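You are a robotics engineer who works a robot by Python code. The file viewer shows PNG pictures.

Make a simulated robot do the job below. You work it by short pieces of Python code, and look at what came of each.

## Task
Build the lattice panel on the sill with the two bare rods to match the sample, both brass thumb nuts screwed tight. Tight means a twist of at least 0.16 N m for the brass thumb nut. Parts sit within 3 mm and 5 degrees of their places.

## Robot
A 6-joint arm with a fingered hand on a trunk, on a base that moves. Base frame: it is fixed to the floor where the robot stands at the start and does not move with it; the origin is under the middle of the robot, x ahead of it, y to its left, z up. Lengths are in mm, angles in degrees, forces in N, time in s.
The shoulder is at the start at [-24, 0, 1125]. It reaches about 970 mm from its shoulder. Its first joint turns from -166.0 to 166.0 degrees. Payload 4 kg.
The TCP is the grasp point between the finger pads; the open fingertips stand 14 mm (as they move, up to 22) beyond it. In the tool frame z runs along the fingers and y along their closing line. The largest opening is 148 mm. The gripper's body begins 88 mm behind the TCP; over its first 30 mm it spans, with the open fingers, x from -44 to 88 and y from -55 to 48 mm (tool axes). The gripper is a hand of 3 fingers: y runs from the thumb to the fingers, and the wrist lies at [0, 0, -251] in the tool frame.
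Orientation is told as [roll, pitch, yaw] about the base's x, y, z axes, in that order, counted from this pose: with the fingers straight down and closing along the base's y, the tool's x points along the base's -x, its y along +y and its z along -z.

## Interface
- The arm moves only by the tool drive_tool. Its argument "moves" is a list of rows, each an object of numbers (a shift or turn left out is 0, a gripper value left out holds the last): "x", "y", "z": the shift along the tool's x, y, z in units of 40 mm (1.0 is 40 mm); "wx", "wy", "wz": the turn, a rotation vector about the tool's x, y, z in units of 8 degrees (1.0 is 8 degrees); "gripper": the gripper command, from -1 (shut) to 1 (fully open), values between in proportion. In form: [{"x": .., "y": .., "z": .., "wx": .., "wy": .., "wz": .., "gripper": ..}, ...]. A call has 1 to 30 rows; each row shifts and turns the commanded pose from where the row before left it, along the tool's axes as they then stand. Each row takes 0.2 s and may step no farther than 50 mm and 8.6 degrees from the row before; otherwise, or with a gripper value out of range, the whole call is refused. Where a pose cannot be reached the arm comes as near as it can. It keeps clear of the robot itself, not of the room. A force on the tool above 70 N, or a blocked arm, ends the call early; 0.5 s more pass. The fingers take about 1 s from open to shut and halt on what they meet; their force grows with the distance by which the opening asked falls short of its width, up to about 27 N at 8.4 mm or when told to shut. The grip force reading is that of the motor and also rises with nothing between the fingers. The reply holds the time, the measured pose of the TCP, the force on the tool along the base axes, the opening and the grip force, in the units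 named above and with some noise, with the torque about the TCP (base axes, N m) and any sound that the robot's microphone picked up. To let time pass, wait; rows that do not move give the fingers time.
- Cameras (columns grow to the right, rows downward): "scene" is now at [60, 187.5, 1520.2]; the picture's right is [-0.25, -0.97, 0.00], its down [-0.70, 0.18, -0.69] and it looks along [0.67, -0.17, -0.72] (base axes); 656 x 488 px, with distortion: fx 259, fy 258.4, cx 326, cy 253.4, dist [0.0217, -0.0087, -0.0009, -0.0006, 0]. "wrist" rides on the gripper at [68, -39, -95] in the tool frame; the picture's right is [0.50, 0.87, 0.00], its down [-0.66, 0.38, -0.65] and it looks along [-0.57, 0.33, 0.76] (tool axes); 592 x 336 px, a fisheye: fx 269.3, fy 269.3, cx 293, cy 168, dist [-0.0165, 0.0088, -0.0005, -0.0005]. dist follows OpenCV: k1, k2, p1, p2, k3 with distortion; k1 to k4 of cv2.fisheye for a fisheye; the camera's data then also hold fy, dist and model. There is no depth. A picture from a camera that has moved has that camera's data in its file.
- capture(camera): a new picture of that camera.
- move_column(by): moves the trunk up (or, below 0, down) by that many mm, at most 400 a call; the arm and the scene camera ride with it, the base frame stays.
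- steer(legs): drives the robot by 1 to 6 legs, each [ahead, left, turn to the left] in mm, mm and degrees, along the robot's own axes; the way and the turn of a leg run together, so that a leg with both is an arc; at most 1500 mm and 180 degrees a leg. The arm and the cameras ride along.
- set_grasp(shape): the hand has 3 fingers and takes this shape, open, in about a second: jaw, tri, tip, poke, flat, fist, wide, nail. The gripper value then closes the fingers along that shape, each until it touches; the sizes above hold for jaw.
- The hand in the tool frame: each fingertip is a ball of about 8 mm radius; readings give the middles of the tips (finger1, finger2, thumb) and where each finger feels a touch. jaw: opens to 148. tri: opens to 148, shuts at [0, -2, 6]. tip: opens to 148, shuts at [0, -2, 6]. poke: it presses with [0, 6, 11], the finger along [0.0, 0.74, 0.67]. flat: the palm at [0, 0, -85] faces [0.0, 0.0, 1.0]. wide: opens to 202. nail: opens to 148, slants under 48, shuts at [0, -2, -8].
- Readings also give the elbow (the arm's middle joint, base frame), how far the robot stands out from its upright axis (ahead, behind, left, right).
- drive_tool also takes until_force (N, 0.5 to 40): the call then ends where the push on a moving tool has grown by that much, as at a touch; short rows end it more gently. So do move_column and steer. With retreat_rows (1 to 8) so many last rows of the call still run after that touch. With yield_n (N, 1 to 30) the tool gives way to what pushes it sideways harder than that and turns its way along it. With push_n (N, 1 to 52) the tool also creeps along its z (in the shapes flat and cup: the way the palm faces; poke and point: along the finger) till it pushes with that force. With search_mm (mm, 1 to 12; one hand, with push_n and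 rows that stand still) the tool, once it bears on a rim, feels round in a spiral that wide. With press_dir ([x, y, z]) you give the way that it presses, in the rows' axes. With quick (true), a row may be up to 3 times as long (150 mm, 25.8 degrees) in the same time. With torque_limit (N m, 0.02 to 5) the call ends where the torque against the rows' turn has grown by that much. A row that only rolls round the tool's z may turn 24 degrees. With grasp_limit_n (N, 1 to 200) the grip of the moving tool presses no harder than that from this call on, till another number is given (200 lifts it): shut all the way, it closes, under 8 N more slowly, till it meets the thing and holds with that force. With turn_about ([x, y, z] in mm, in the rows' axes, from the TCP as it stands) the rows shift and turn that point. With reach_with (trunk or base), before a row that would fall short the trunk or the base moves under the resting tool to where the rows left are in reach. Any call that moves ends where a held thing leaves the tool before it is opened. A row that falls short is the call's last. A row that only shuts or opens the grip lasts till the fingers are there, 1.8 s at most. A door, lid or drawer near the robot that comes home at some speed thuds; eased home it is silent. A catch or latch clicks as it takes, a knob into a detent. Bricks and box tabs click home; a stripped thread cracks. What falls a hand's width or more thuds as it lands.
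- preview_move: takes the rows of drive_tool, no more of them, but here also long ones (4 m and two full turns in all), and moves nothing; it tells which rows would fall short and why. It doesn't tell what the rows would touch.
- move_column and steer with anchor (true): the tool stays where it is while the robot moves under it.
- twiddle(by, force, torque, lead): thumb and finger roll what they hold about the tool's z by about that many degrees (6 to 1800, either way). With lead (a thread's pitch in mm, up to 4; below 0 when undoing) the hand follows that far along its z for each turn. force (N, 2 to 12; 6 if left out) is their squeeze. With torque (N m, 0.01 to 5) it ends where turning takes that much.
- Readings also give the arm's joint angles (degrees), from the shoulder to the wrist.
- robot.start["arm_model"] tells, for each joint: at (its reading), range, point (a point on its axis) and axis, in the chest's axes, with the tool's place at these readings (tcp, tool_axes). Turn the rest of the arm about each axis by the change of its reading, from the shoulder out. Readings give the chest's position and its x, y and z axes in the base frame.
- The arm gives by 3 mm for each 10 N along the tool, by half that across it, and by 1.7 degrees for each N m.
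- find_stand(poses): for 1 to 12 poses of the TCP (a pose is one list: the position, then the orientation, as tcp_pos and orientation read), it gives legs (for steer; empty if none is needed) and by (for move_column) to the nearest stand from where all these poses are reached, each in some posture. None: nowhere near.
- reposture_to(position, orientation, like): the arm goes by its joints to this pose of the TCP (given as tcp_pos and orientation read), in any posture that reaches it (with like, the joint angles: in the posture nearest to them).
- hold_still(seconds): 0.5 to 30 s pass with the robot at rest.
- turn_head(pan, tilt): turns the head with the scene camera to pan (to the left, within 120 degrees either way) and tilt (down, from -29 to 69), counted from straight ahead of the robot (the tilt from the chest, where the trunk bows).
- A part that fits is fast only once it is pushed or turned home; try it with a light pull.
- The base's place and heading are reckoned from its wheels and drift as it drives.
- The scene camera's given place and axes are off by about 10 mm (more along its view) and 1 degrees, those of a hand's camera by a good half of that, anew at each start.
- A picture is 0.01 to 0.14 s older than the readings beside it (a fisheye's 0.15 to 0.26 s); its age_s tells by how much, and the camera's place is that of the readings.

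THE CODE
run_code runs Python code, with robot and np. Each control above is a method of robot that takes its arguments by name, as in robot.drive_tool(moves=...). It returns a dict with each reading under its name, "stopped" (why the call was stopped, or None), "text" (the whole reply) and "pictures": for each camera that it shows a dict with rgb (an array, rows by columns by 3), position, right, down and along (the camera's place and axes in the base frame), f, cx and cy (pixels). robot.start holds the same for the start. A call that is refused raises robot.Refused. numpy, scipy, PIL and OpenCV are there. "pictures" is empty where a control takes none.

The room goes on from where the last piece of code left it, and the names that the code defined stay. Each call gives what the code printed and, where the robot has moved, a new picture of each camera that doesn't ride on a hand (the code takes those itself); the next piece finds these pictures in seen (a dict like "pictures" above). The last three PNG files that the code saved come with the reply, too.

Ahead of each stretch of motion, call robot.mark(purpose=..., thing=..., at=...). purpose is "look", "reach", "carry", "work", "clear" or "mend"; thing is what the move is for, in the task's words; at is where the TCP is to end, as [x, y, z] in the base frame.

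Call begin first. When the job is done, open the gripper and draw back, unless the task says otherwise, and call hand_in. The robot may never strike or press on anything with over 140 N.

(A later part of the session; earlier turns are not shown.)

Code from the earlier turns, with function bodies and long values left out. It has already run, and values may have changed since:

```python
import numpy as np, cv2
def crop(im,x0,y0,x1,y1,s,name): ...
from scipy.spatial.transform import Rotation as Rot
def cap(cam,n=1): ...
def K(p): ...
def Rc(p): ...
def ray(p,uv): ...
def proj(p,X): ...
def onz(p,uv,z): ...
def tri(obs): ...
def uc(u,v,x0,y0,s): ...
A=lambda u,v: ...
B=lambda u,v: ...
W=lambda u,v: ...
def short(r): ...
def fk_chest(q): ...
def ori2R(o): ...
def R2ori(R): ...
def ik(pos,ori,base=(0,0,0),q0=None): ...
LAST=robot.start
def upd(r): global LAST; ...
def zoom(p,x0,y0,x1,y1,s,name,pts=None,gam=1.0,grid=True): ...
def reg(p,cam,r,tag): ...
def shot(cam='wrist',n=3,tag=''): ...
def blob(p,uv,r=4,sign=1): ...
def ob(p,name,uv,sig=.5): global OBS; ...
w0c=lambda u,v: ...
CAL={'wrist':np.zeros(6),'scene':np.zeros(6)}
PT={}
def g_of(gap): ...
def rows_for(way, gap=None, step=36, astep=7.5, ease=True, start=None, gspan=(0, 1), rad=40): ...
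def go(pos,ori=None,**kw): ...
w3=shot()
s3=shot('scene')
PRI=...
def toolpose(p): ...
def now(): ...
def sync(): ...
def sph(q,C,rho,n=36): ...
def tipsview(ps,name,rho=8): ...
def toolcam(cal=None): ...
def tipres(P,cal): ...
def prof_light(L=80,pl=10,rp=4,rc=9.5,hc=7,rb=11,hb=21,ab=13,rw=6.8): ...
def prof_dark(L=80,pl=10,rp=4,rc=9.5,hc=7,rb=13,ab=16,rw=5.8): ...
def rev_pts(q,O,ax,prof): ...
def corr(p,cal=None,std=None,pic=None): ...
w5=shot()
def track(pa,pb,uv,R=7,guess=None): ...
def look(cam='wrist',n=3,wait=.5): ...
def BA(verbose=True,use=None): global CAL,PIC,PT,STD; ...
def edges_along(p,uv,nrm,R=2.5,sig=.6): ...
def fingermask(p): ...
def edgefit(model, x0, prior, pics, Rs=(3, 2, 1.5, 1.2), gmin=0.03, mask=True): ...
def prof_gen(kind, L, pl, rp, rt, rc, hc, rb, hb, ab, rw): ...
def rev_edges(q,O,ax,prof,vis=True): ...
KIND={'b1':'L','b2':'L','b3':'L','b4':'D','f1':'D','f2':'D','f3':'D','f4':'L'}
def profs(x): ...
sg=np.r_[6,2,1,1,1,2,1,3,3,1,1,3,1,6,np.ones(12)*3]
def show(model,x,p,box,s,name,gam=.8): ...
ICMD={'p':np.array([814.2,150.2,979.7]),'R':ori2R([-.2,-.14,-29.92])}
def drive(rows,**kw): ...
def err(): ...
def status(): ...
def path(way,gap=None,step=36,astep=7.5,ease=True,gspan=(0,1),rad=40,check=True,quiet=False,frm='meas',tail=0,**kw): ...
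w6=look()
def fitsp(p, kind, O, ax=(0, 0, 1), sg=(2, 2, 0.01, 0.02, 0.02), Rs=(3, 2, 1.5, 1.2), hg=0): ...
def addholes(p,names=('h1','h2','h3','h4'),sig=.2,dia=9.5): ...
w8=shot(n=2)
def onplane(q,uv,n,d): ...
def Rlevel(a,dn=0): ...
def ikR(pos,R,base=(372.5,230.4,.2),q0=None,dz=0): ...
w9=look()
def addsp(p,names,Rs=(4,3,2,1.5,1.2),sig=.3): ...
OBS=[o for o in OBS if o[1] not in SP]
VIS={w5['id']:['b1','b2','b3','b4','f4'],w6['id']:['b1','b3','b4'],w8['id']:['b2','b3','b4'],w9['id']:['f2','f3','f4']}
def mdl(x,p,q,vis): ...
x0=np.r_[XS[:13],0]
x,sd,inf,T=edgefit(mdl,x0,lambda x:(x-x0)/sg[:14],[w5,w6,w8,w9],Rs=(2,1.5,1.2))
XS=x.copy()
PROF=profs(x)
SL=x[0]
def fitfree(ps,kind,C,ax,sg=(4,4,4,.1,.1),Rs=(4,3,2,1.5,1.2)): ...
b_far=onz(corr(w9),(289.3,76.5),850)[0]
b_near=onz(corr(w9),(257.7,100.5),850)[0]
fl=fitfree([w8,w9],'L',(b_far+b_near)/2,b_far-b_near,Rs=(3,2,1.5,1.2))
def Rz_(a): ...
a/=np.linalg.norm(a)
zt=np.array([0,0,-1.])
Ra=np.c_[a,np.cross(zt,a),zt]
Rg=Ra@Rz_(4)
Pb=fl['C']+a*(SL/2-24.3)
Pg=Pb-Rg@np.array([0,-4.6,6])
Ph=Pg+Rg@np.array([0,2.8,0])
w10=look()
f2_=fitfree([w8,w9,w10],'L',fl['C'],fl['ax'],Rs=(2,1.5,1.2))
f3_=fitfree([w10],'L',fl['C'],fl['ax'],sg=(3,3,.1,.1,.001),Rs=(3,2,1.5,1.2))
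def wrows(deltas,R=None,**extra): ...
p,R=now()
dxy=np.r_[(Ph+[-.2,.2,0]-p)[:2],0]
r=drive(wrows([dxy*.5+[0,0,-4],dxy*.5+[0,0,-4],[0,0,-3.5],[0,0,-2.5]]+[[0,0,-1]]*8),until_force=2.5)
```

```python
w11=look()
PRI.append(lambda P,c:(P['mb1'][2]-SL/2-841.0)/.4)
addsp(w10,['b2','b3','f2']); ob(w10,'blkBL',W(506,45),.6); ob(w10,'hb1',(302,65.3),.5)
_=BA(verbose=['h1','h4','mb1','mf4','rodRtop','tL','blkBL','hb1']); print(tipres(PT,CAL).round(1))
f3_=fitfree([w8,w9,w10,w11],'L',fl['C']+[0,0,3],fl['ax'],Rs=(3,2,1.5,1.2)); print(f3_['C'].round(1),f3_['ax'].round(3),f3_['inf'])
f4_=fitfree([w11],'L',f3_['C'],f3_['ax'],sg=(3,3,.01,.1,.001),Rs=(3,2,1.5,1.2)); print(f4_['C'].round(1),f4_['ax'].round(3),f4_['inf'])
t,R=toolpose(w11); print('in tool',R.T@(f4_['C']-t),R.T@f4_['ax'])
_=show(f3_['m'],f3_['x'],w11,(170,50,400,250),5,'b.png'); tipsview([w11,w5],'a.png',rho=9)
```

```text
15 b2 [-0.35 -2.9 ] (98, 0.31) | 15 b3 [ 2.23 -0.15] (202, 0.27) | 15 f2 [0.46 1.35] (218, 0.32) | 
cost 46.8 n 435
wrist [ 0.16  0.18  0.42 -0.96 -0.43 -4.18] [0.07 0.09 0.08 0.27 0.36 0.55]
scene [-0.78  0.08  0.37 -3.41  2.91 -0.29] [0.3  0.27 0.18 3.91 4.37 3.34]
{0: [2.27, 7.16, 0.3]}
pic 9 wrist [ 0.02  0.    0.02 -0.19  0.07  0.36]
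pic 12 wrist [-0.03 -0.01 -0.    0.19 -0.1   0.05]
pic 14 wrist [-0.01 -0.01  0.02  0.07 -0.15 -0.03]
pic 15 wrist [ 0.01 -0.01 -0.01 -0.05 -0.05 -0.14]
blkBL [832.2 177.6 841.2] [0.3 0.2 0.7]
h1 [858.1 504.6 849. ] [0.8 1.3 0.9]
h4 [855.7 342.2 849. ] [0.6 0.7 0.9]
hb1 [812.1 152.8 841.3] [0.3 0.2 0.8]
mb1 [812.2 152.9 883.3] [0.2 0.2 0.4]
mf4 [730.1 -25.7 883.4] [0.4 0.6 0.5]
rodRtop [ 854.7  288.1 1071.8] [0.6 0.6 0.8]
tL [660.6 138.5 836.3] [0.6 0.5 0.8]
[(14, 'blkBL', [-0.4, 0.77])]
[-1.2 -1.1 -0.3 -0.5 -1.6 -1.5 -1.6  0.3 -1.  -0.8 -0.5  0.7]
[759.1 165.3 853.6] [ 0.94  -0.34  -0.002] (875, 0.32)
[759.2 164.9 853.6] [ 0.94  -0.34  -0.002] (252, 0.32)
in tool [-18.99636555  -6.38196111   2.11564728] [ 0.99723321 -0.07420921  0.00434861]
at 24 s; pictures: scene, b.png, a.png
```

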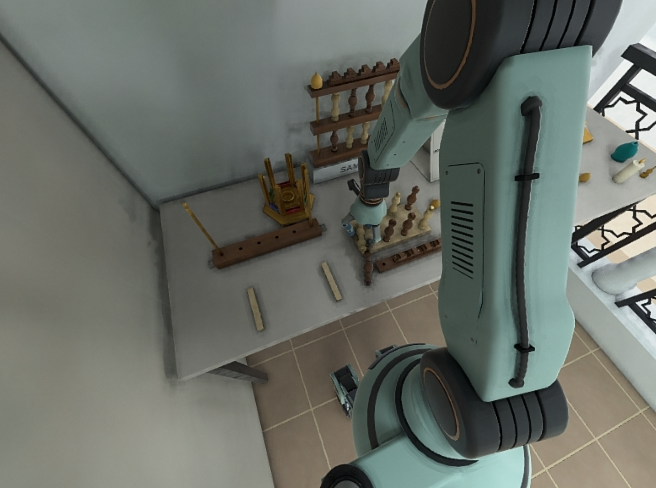

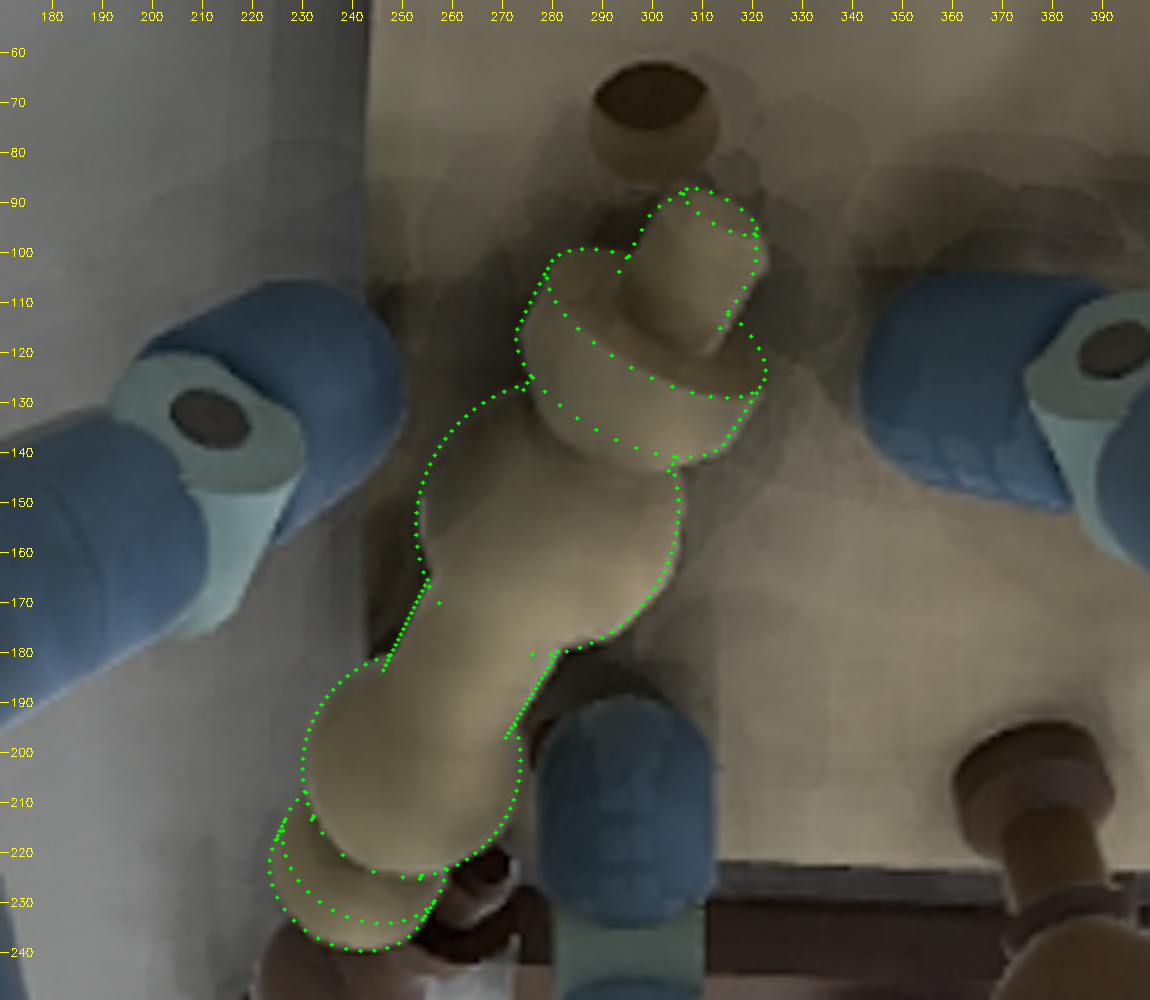

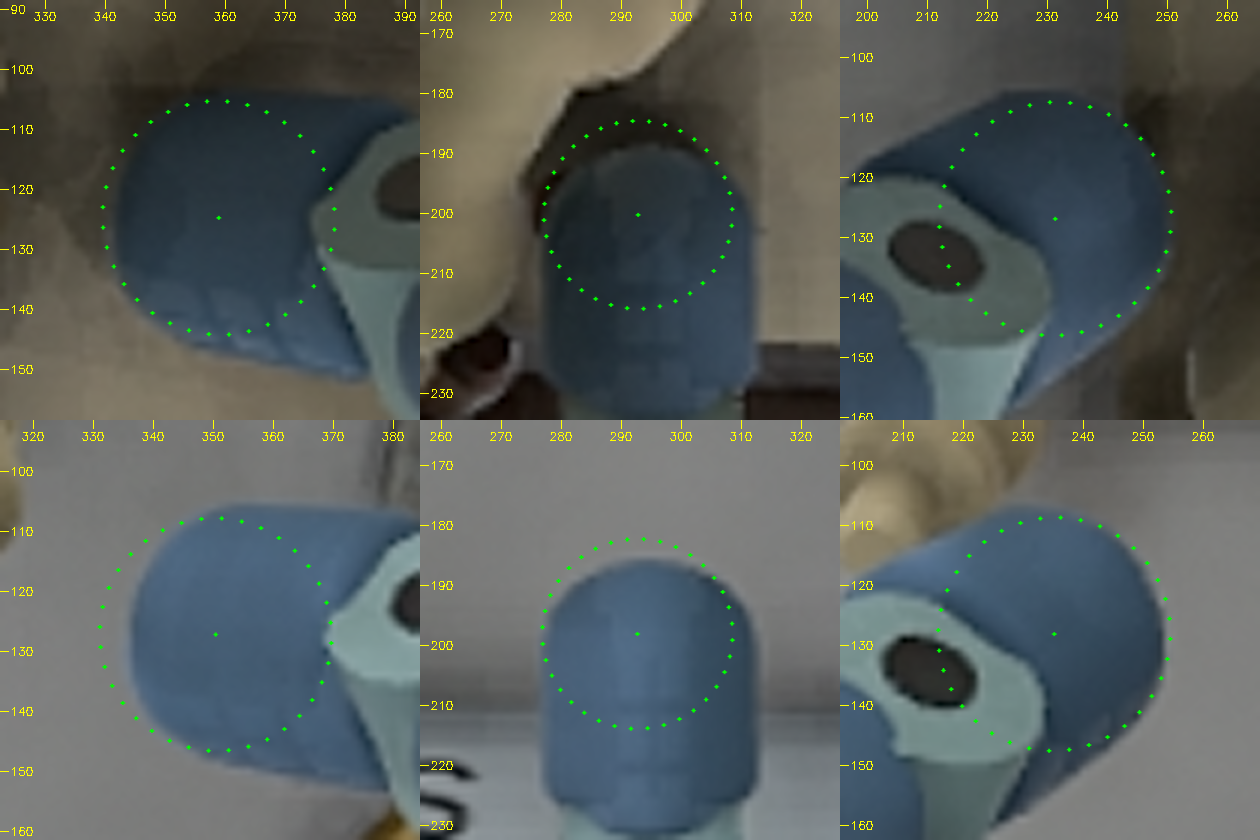

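```python
OBS=[o for o in OBS if not(o[0] is w10 and o[1]=='mb2')]
def fing(): print('   tips',LAST['fingertips'],'touch',LAST.get('touch'),'gap',LAST['finger_gap'],'force',LAST['finger_force'],'F',LAST['wrist_force'])
rows=[{'z':-2.2/40},{'z':-1.8/40,'y':-.6/40,'gripper':g_of(46.5)},{'y':-1.1/40,'x':-.3/40,'gripper':g_of(43.2)},{'y':-1.1/40,'x':-.3/40,'gripper':g_of(40)},{'y':-.3/40,'gripper':g_of(36.8)}]
r=drive(rows); status(); fing()
w12=look(); fing()
def inhand(p,kind,C,ax,**kw):
    t,R=toolpose(p); f=fitfree([p],kind,t+R@np.array(C,float),R@np.array(ax,float),**kw); f['Ct']=R.T@(f['C']-t); f['at']=R.T@f['ax']
    print('in tool',f['Ct'].round(1),f['at'].round(3),'world',f['C'].round(1),f['ax'].round(3),f['sd'].round(2),f['inf']); return f
f=fitfree([w12],'L',f4_['C'],f4_['ax'],sg=(3,3,.01,.1,.001)); t,R=toolpose(w12); print(f['C'].round(1),'in tool',R.T@(f['C']-t),R.T@f['ax'],f['inf'])
_=show(f['m'],f['x'],w12,(170,50,400,250),5,'b.png')
```

```text
t 25.8 stop None | pose [773.4 154.9 858.1] [3.0000e-02 1.7000e-01 1.5581e+02] err [-1.22  0.63 -1.69 -0.03  0.   -0.04] F [-0.2, 0.0, 0.0] T [-0.05, 0.03, -0.01] gap 35.6 0.1
   tips [[22.7, 11.8, 6.4], [-22.7, 14.5, 6.1], [-0.4, -26.3, 5.5]] touch None gap 35.6 force 0.1 F [-0.2, 0.0, 0.0]
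   tips [[22.7, 11.8, 6.4], [-22.7, 14.5, 6.1], [-0.4, -26.3, 5.5]] touch None gap 35.6 force 0.1 F [-0.4, 0.5, 0.2]
[760.4 163.5 853.6] in tool [-15.49991339  -2.93353336   4.42197428] [ 0.99697743 -0.07691855 -0.01093281] (217, 0.32)
at 26 s; pictures: scene, b.png
```

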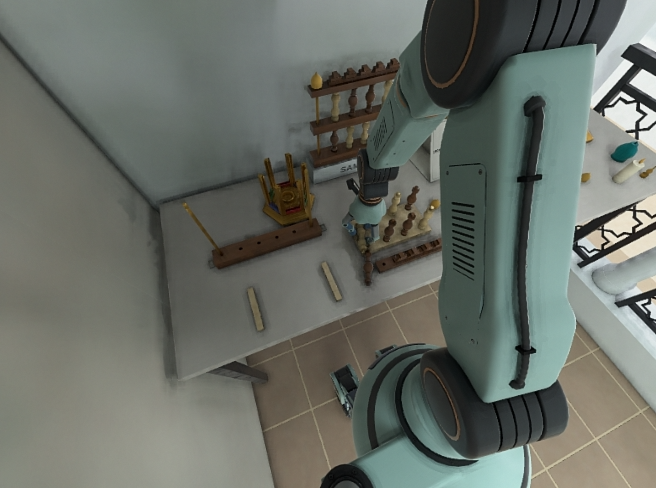

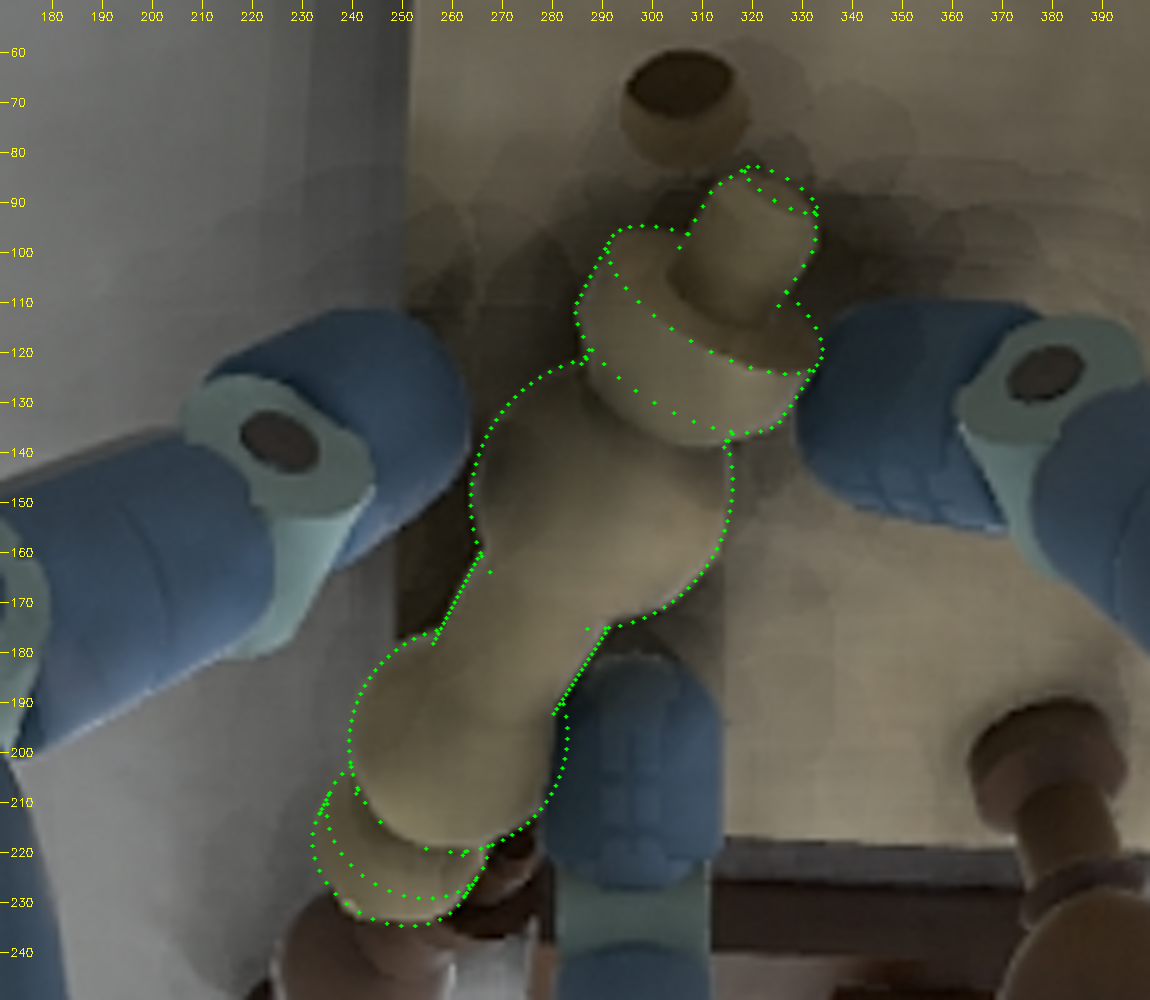

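```python
r=drive([{'z':-1.4/40},{'gripper':g_of(33)}]); status(); fing()
r=drive([{'gripper':g_of(29.6)}]); fing()
w13=look(); status(); fing()
f=inhand(w13,'L',(-15.5,-2.9,5.8),(.997,-.077,0),sg=(3,3,2,.1,.1))
_=show(f['m'],f['x'],w13,(170,50,400,250),5,'b.png')
```

```text
t 27.6 stop None | pose [774.  155.9 861.6] [-7.0000e-02 -1.0000e-02  1.5582e+02] err [-0.63  1.58  0.36  0.13  0.13 -0.03] F [-0.1, 0.0, 1.5] T [0.03, 0.0, 0.03] gap 33.0 0.0
   tips [[21.1, 11.6, 6.0], [-20.7, 11.2, 5.8], [-0.8, -24.1, 6.1]] touch None gap 33.0 force 0.0 F [-0.1, 0.0, 1.5]
   tips [[13.6, 10.2, 3.1], [-12.1, 8.8, 1.7], [0.2, -21.2, 5.7]] touch [[12.8, 5.0, 4.5], [-11.7, 3.2, 5.7], [1.1, -14.5, 7.7]] gap 28.6 force 3.1 F [0.3, 0.1, 0.5]
t 29.0 stop None | pose [773.8 153.4 861.7] [-1.0000e-02  6.0000e-02  1.5587e+02] err [-0.85 -0.92  0.51  0.05  0.09  0.02] F [-0.5, 0.6, 1.8] T [0.03, 0.01, -0.02] gap 28.0 0.5
   tips [[16.0, 10.2, 3.4], [-17.3, 11.2, 5.7], [0.0, -20.9, 5.7]] touch [[17.7, 4.2, 5.9], [-16.9, 3.4, 8.6], [1.1, -15.8, 7.4]] gap 28.0 force 0.5 F [-0.5, 0.6, 1.8]
in tool [-16.3  -2.8   6.6] [ 1.    -0.028 -0.011] world [760.1 162.6 855.1] [ 0.924 -0.383  0.012] [0.34 0.07 0.42 0.   0.01] (193, 0.29)
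at 29 s; pictures: scene, b.png
```

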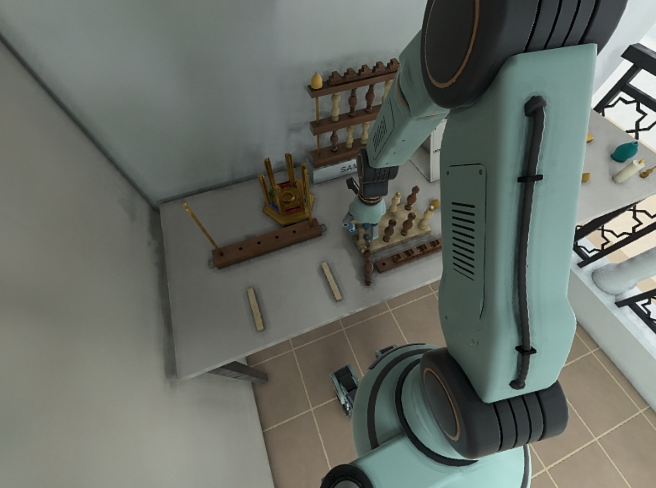

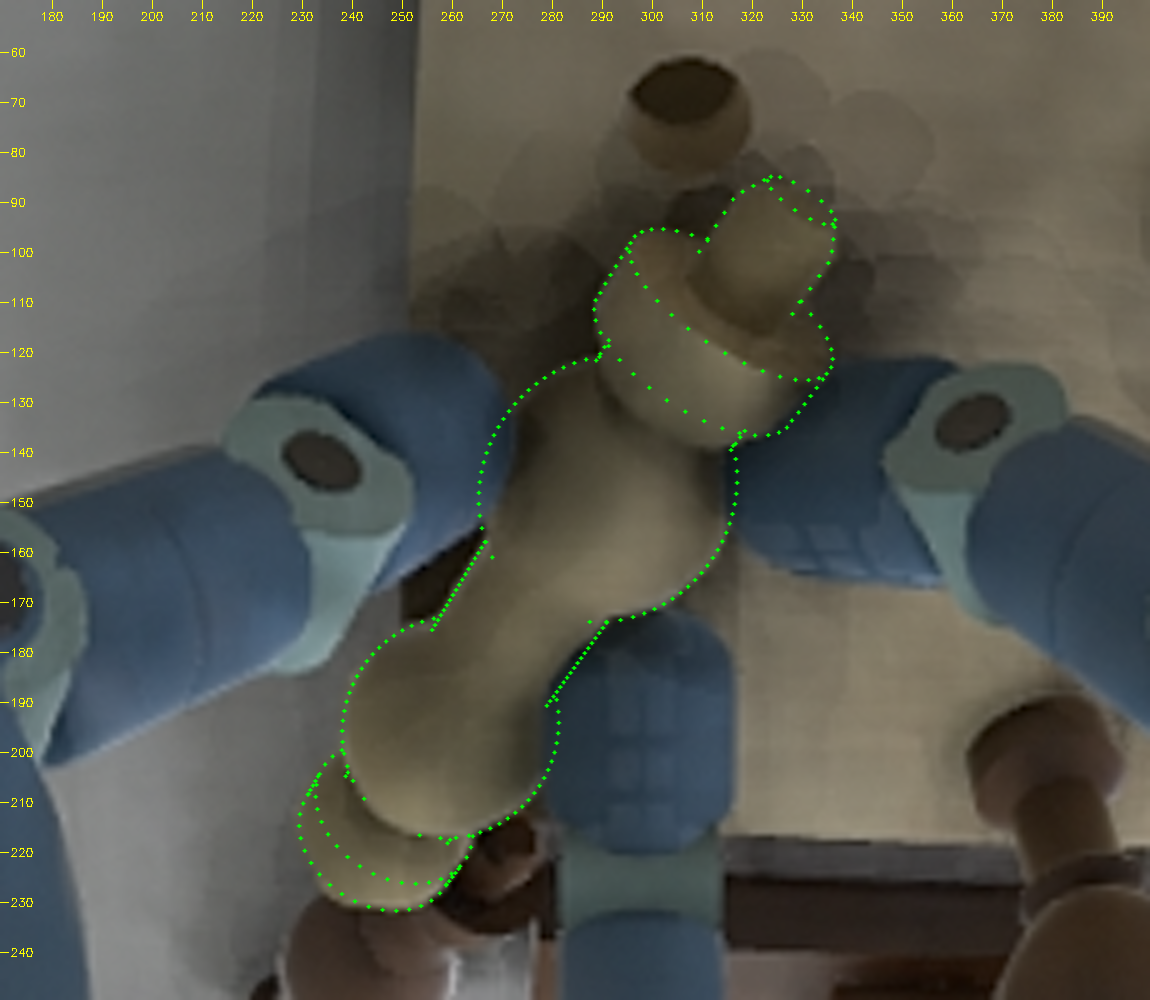

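```python
r=drive([{'gripper':g_of(25.8)}]); fing()
for i in range(2):
    upd(robot.hold_still(seconds=.5)); status(); fing()
w14=look(wait=0)
f=inhand(w14,'L',f['Ct'],f['at'],sg=(3,3,2,.1,.1))
_=show(f['m'],f['x'],w14,(170,50,400,250),5,'b.png')
```

```text
tips [[15.1, 9.8, 3.8], [-13.8, 9.4, 3.6], [-0.4, -21.7, 5.2]] touch [[13.3, 5.2, 5.5], [-13.2, 2.6, 6.1], [0.6, -15.1, 7.0]] gap 27.5 force 5.2 F [-0.2, -0.3, 0.9]
t 30.2 stop None | pose [773.9 153.4 861.5] [-1.0000e-02  5.0000e-02  1.5588e+02] err [-0.77 -0.93  0.33  0.05  0.1   0.03] F [-0.1, 0.3, 1.7] T [0.0, 0.03, 0.01] gap 27.3 3.9
   tips [[15.1, 9.8, 3.8], [-13.8, 9.4, 3.6], [-0.4, -21.7, 5.2]] touch [[15.0, 4.8, 5.8], [-14.1, 3.0, 5.9], [1.3, -14.8, 7.9]] gap 27.3 force 3.9 F [-0.1, 0.3, 1.7]
t 30.7 stop None | pose [773.9 153.4 861.5] [-0.0000e+00  4.0000e-02  1.5587e+02] err [-0.79 -0.92  0.25  0.05  0.11  0.02] F [-0.7, -0.9, 2.2] T [0.0, 0.0, 0.01] gap 27.0 6.1
   tips [[15.1, 9.8, 3.8], [-13.8, 9.4, 3.6], [-0.4, -21.7, 5.2]] touch [[16.1, 3.2, 6.1], [-14.0, 2.5, 6.0], [1.7, -16.7, 7.3]] gap 27.0 force 6.1 F [-0.7, -0.9, 2.2]
in tool [-15.9  -2.7   6.6] [ 0.999 -0.038 -0.01 ] world [760.5 162.3 854.8] [ 0.928 -0.374  0.01 ] [0.34 0.07 0.42 0.   0.01] (183, 0.29)
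at 31 s; pictures: scene, b.png
```

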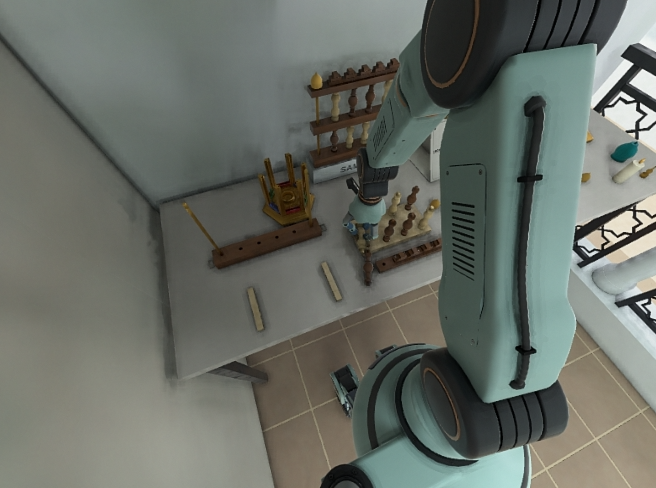

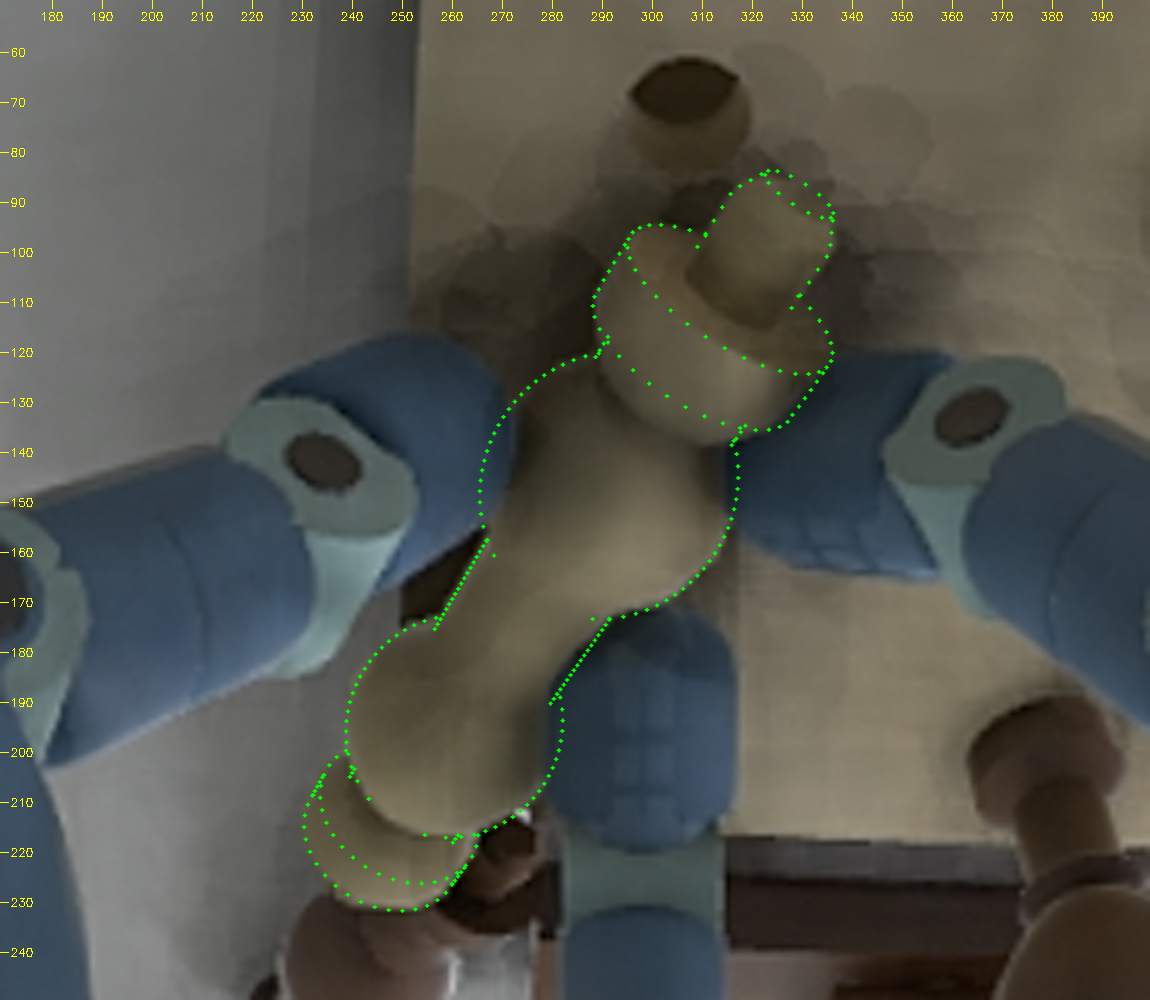

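```python
r=drive([{'gripper':g_of(22.6)}]); fing()
robot.mark(purpose='mend',thing='toppled light spindle: lift it and stand it in the sill',at=[850,450,915])
r=drive(wrows([[0,0,3],[0,0,6],[0,0,12],[0,0,22],[0,0,28],[0,0,28],[0,0,18],[0,0,8]])); 
w15=look(); status(); fing()
f=inhand(w15,'L',f['Ct'],f['at'],sg=(3,3,2,.1,.1)); HL=f
_=show(f['m'],f['x'],w15,(150,40,400,270),5,'b.png')
s9=shot('scene',4); zoom(s9,330,215,410,305,10,'a.png',gam=.7);
```

```text
tips [[13.5, 9.5, 4.4], [-10.0, 7.7, 3.4], [-0.1, -20.6, 7.2]] touch [[10.4, 4.9, 5.5], [-8.7, 2.4, 5.1], [0.9, -16.1, 7.1]] gap 25.0 force 8.6 F [0.0, -0.3, 2.6]
t 33.5 stop None | pose [773.6 155.3 904.2] [7.0000e-02 6.0000e-02 1.5589e+02] err [-0.87 -0.47 -1.   -0.03 -0.08  0.02] F [1.0, -0.4, 0.6] T [0.0, 0.02, 0.01] gap 22.8 0.1
   tips [[16.1, 9.3, 6.5], [-16.7, 9.9, 6.4], [0.2, -19.2, 6.4]] touch None gap 22.8 force 0.1 F [1.0, -0.4, 0.6]
in tool [-13.   -3.1   3.9] [ 0.999 -0.051  0.017] world [763.  163.4 900.3] [ 0.932 -0.362 -0.016] [0.99 0.15 1.41 0.01 0.02] (61, 0.39)
at 34 s; pictures: scene, b.png, a.png
```

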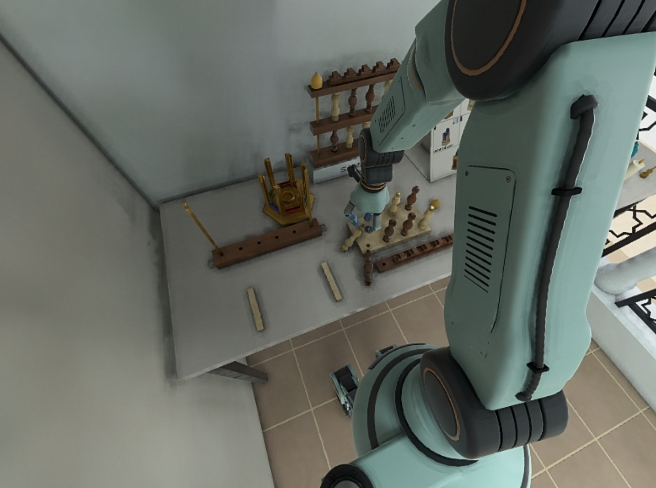

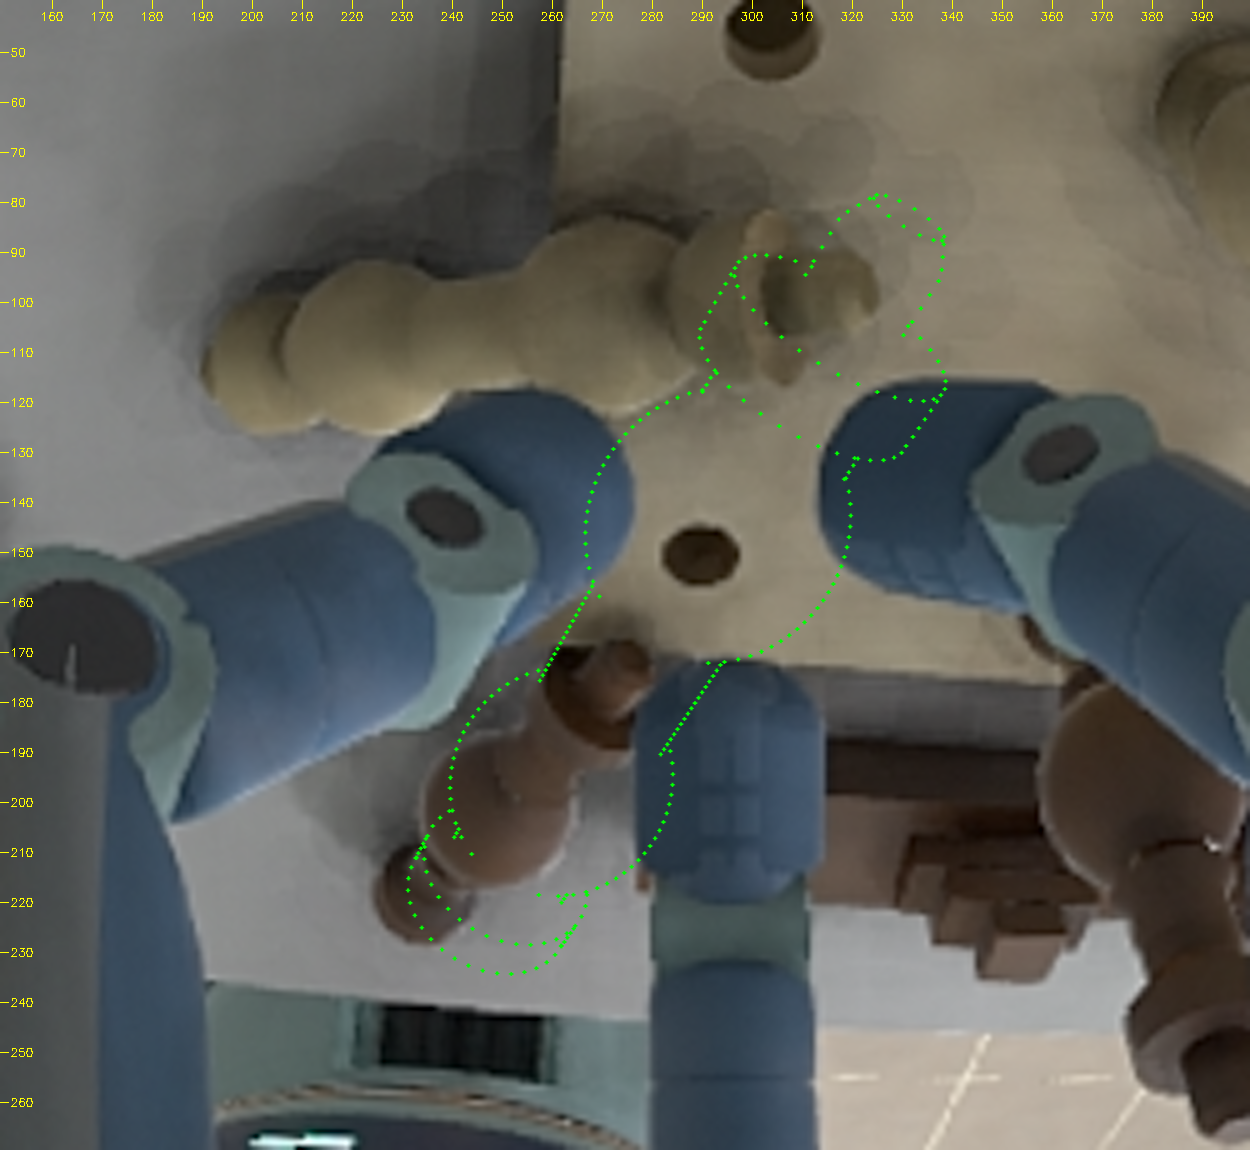

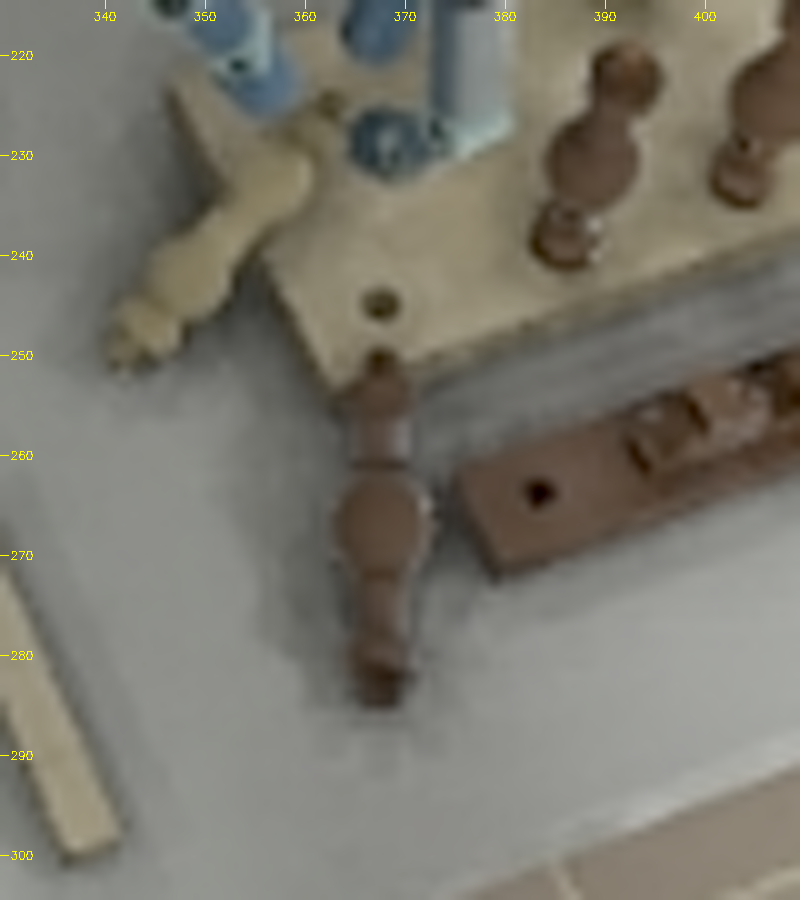

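```python
print(r['stopped'])
q=corr(w15); qs=corr(s9)
b1_=tri([(q,(272,102.5)),(qs,(356.5,233.3))]); b2_=tri([(q,(224.5,109)),(qs,(348.5,242))]); print(b1_,b2_,np.linalg.norm(b1_[0]-b2_[0]))
fl=fitfree([w15],'L',(b1_[0]+b2_[0])/2,b1_[0]-b2_[0],Rs=(4,3,2,1.5,1.2)); print(fl['C'].round(1),fl['ax'].round(3),fl['sd'].round(2),fl['inf'])
d0=tri([(q,(249.5,201.3)),(qs,(367.8,267)),(corr(w10),(242,233.5))]); d1=tri([(q,(274,174.5)),(qs,(367.7,250.6)),(corr(w10),(268.5,208))]); print(d0,d1)
fd=fitfree([w15,w10,s9],'D',d0[0],d1[0]-d0[0],Rs=(3,2,1.5,1.2)); print(fd['C'].round(1),fd['ax'].round(3),fd['sd'].round(2),fd['inf'])
q=corr(w15); pts=np.vstack([proj(q,P[ok]) for P,N,ok in(fl['m'](fl['x'],w15,q,True),fd['m'](fd['x'],w15,q,True))])
zoom(w15,175,60,345,240,7,'a.png',pts=pts,gam=.7)
q=corr(s9); pts=np.vstack([proj(q,P[ok])[::3] for P,N,ok in(fl['m'](fl['x'],s9,q,True),fd['m'](fd['x'],s9,q,True))])
zoom(s9,330,215,410,305,10,'b.png',gam=.7,pts=pts);
```

```text
stopped in row 6: the held thing left the tool; the commanded pose is now the measured one
(array([776.87277821, 169.56531215, 849.93578144]), [[-1.1, -0.5], [0.2, -0.0]]) (array([763.94525178, 201.90726501, 839.35564922]), [[0.1, 0.1], [-0.0, -0.0]]) 36.40140178728566
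[770.2 185.9 844.7] [ 0.373 -0.853  0.366] [0.37 0.13 0.74 0.   0.01] (220, 0.18)
(array([668.12674224, 185.40726499, 837.72828515]), [[-0.6, 1.0], [0.0, -0.0], [0.5, -1.1]]) (array([712.35545591, 164.42033953, 846.19969807]), [[-0.4, 0.1], [0.1, -0.0], [-0.1, -0.3]])
[668.2 186.1 837.4] [ 0.891 -0.424  0.165] [0.32 0.11 0.26 0.   0.  ] (664, 0.41)
at 34 s; pictures: a.png, b.png
```

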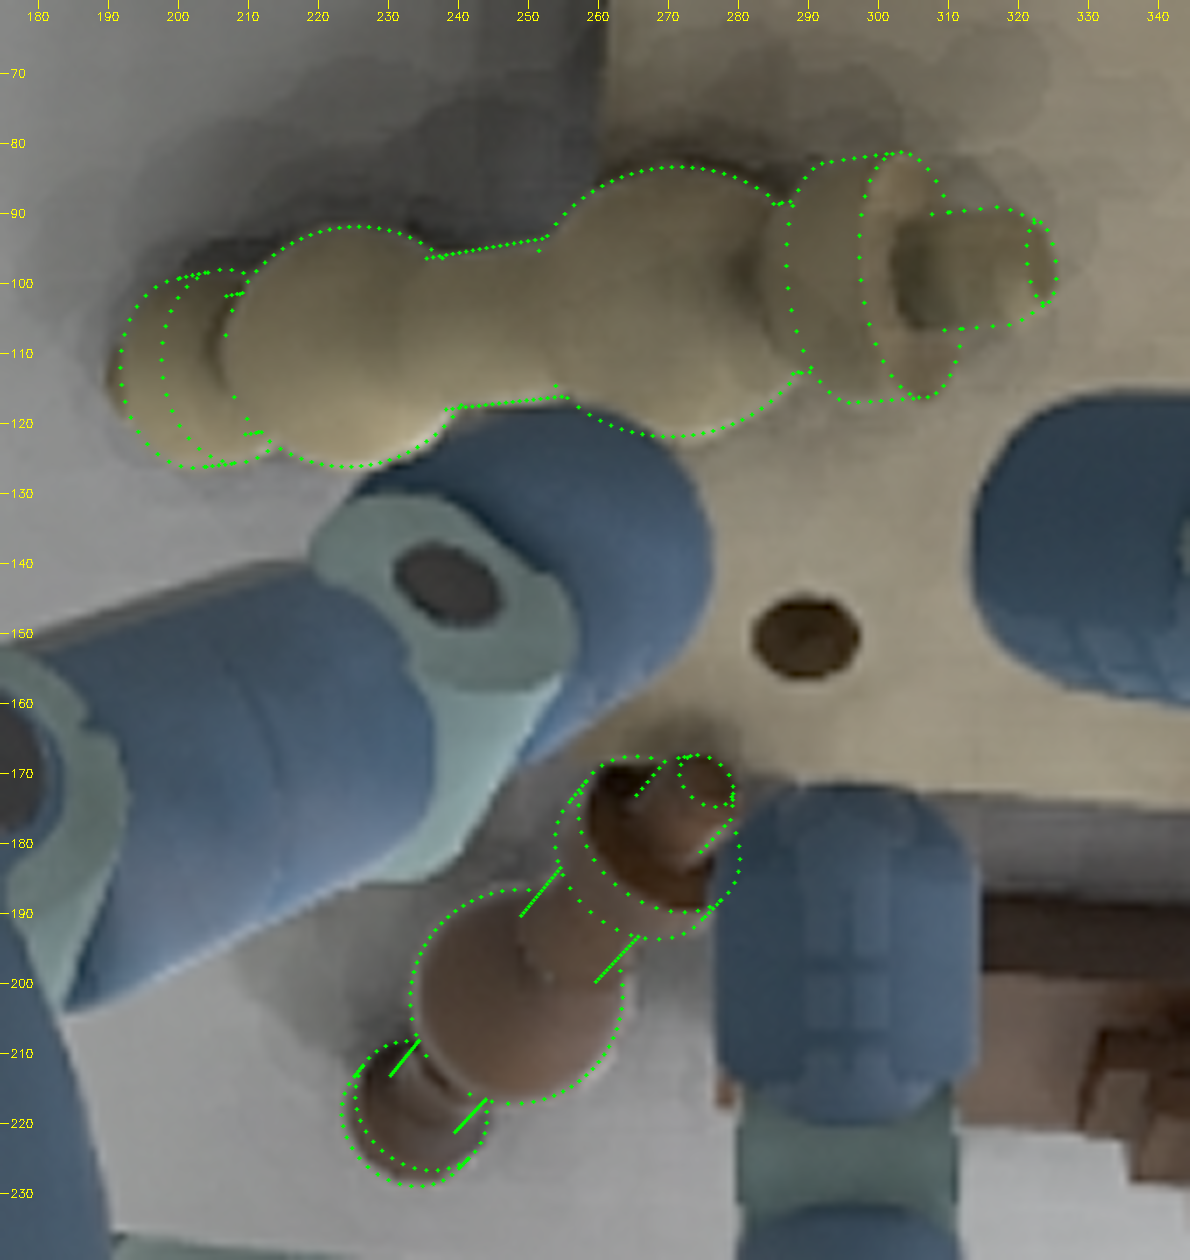

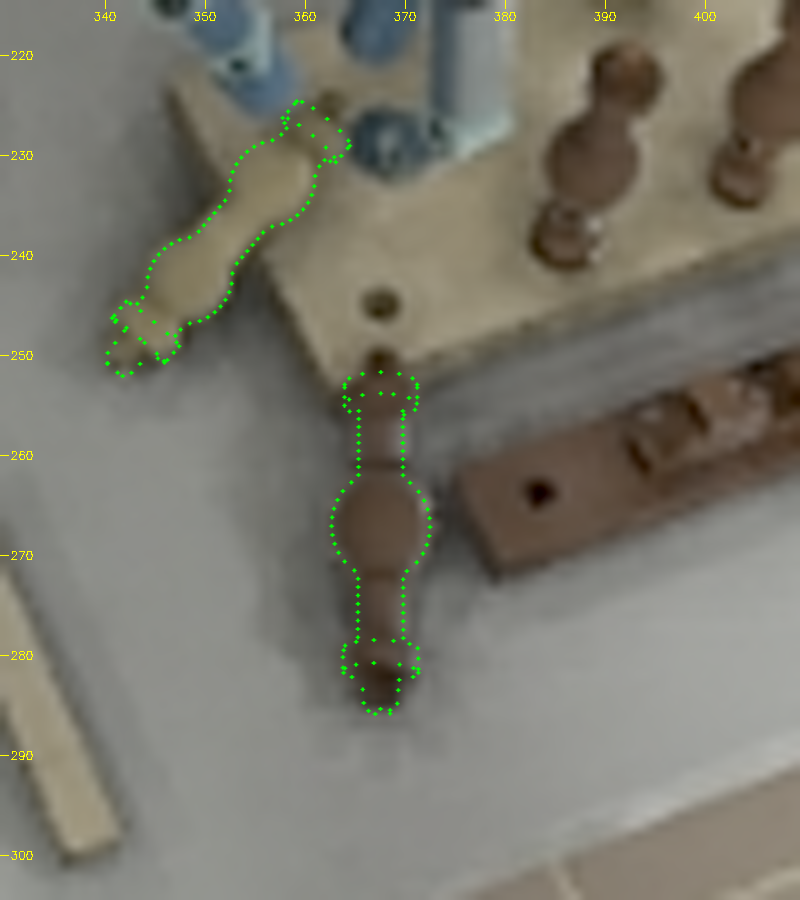

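```python
def armpts(p):
    t,R=toolpose(p); return t,R
t,R=toolpose(w3); Wc=t+R@[0,0,-251]; j1=np.radians(-9.8); axw=np.array([-np.sin(j1),np.cos(j1),0]); e1=np.array([np.cos(j1),np.sin(j1),0]); e2=np.array([0,0,1.])
th=np.linspace(0,2*np.pi,60)
pts=[Wc+axw*w+rr*(np.outer(np.cos(th),e1)+np.outer(np.sin(th),e2)) for w,rr in((45,52),(-45,52))]
pts+=[t+R@[0,0,z]+rr*(np.outer(np.cos(th),e1)+np.outer(np.sin(th),axw)) for z,rr in((-100,48),(-140,33),(-175,40))]
zoom(s3,330,0,450,200,6,'a.png',pts=proj(corr(s3),np.vstack(pts)),gam=.6)
t,R=toolpose(w14); Wc=t+R@[0,0,-251]
zoom(s9,320,90,440,240,7,'b.png',gam=.6);
```

```text
at 34 s; pictures: a.png, b.png
```

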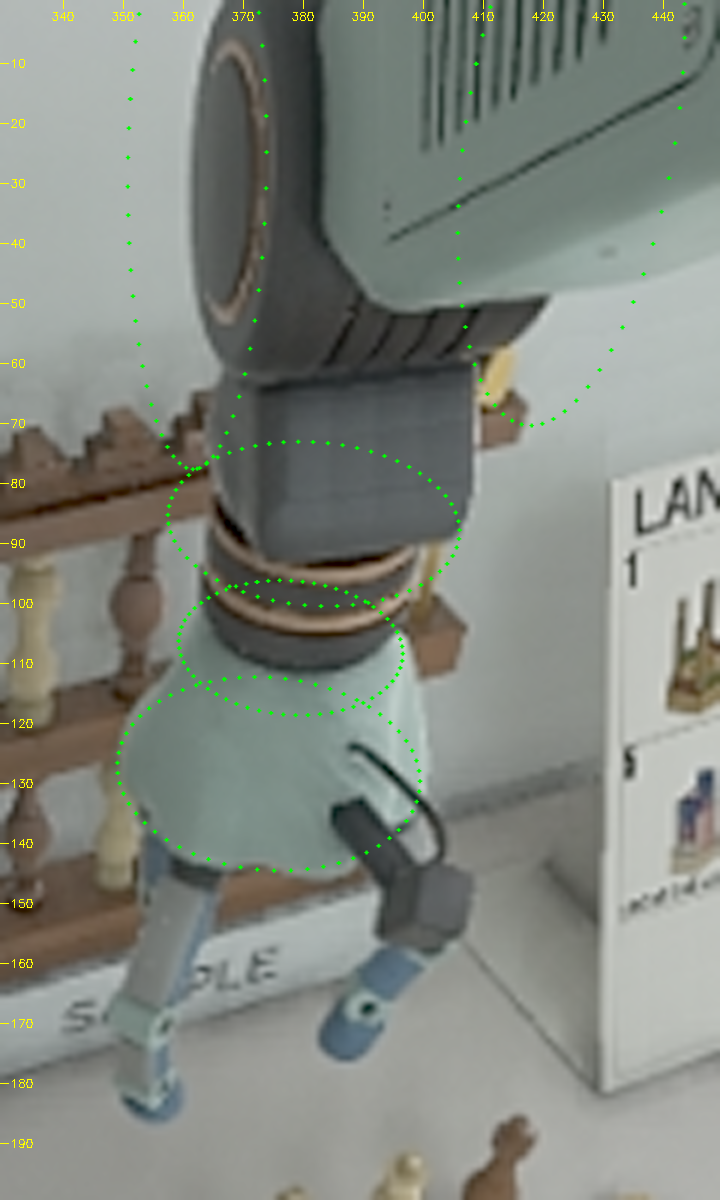

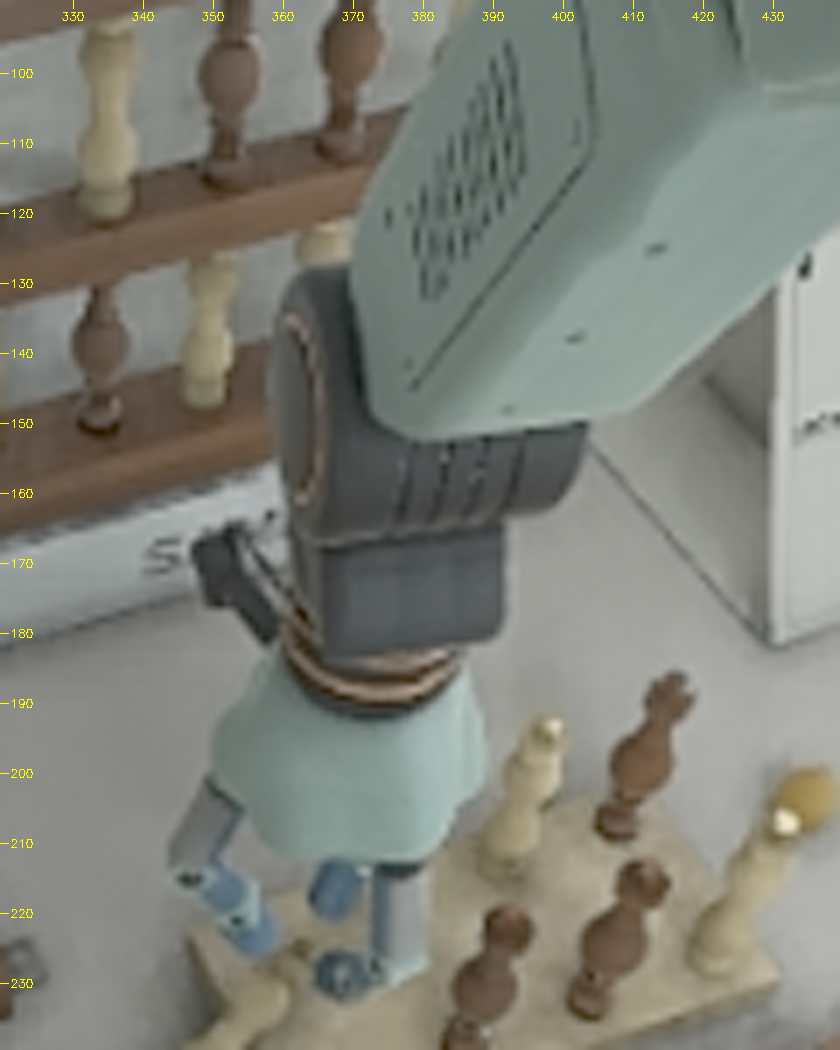

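```python
def barframe(a,roll=0):
    a=np.array(a)/np.linalg.norm(a); z=np.array([0,0,-1.]); z=z-(z@a)*a; z/=np.linalg.norm(z)
    return np.c_[a,np.cross(z,a),z]@Rot.from_euler('x',roll,degrees=True).as_matrix()
Rg=barframe(fl['ax'],-10); print(Rg.round(3),R2ori(Rg))
Pg=fl['C']+[0,0,1]-Rg@np.array([0,-9,2.5])
robot.mark(purpose='mend',thing='toppled light spindle: grip it again at its middle',at=Pg.round().tolist())
ICMD['p'],ICMD['R']=now()
r=path([(Pg-Rg[:,2]*58,Rg),(Pg-Rg[:,2]*26,Rg)],gap=46,gspan=(0,.7),step=22,astep=7,rad=14,frm='cmd')
w16=look(); status(); fing()
fl=fitfree([w15,w16],'L',fl['C'],fl['ax'],Rs=(3,2,1.5,1.2)); print(fl['C'].round(1),fl['ax'].round(3),fl['sd'].round(2),fl['inf'])
t,R=toolpose(w16); print(R.T@(fl['C']-t),R.T@fl['ax'])
zoom(w16,0,0,592,336,2,'a.png',gam=.8); _=show(fl['m'],fl['x'],w16,(170,30,400,230),5,'b.png')
```

```text
[[ 0.373 -0.928 -0.015]
 [-0.853 -0.336 -0.4  ]
 [ 0.366  0.162 -0.917]] [ 10.          21.46405916 113.61415725]
PREVIEW would fall short: row 6, 7, 8 (row 6: joint 6 at its end (1 is at the shoulder); short by 5.0 mm and 4.0 degrees; another posture of the arm reaches the last pose; with reach_with the robot looks for a place from which the rows are in reach)
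fingertips at the last pose, as now bent (base frame): [[760.0, 175.0, 876.0], [747.0, 203.0, 864.0], [780.0, 198.0, 865.0]]
Traceback (most recent call last):
  File "code40", line 9, in <module>
    r=path([(Pg-Rg[:,2]*58,Rg),(Pg-Rg[:,2]*26,Rg)],gap=46,gspan=(0,.7),step=22,astep=7,rad=14,frm='cmd')
  File "code22", line 28, in path
    if not pv['text'].startswith('every row'): print('PREVIEW',pv['text']); raise RuntimeError('short')
                                                                            ^^^^^^^^^^^^^^^^^^^^^^^^^^^
RuntimeError: short
at 34 s; pictures: scene
```

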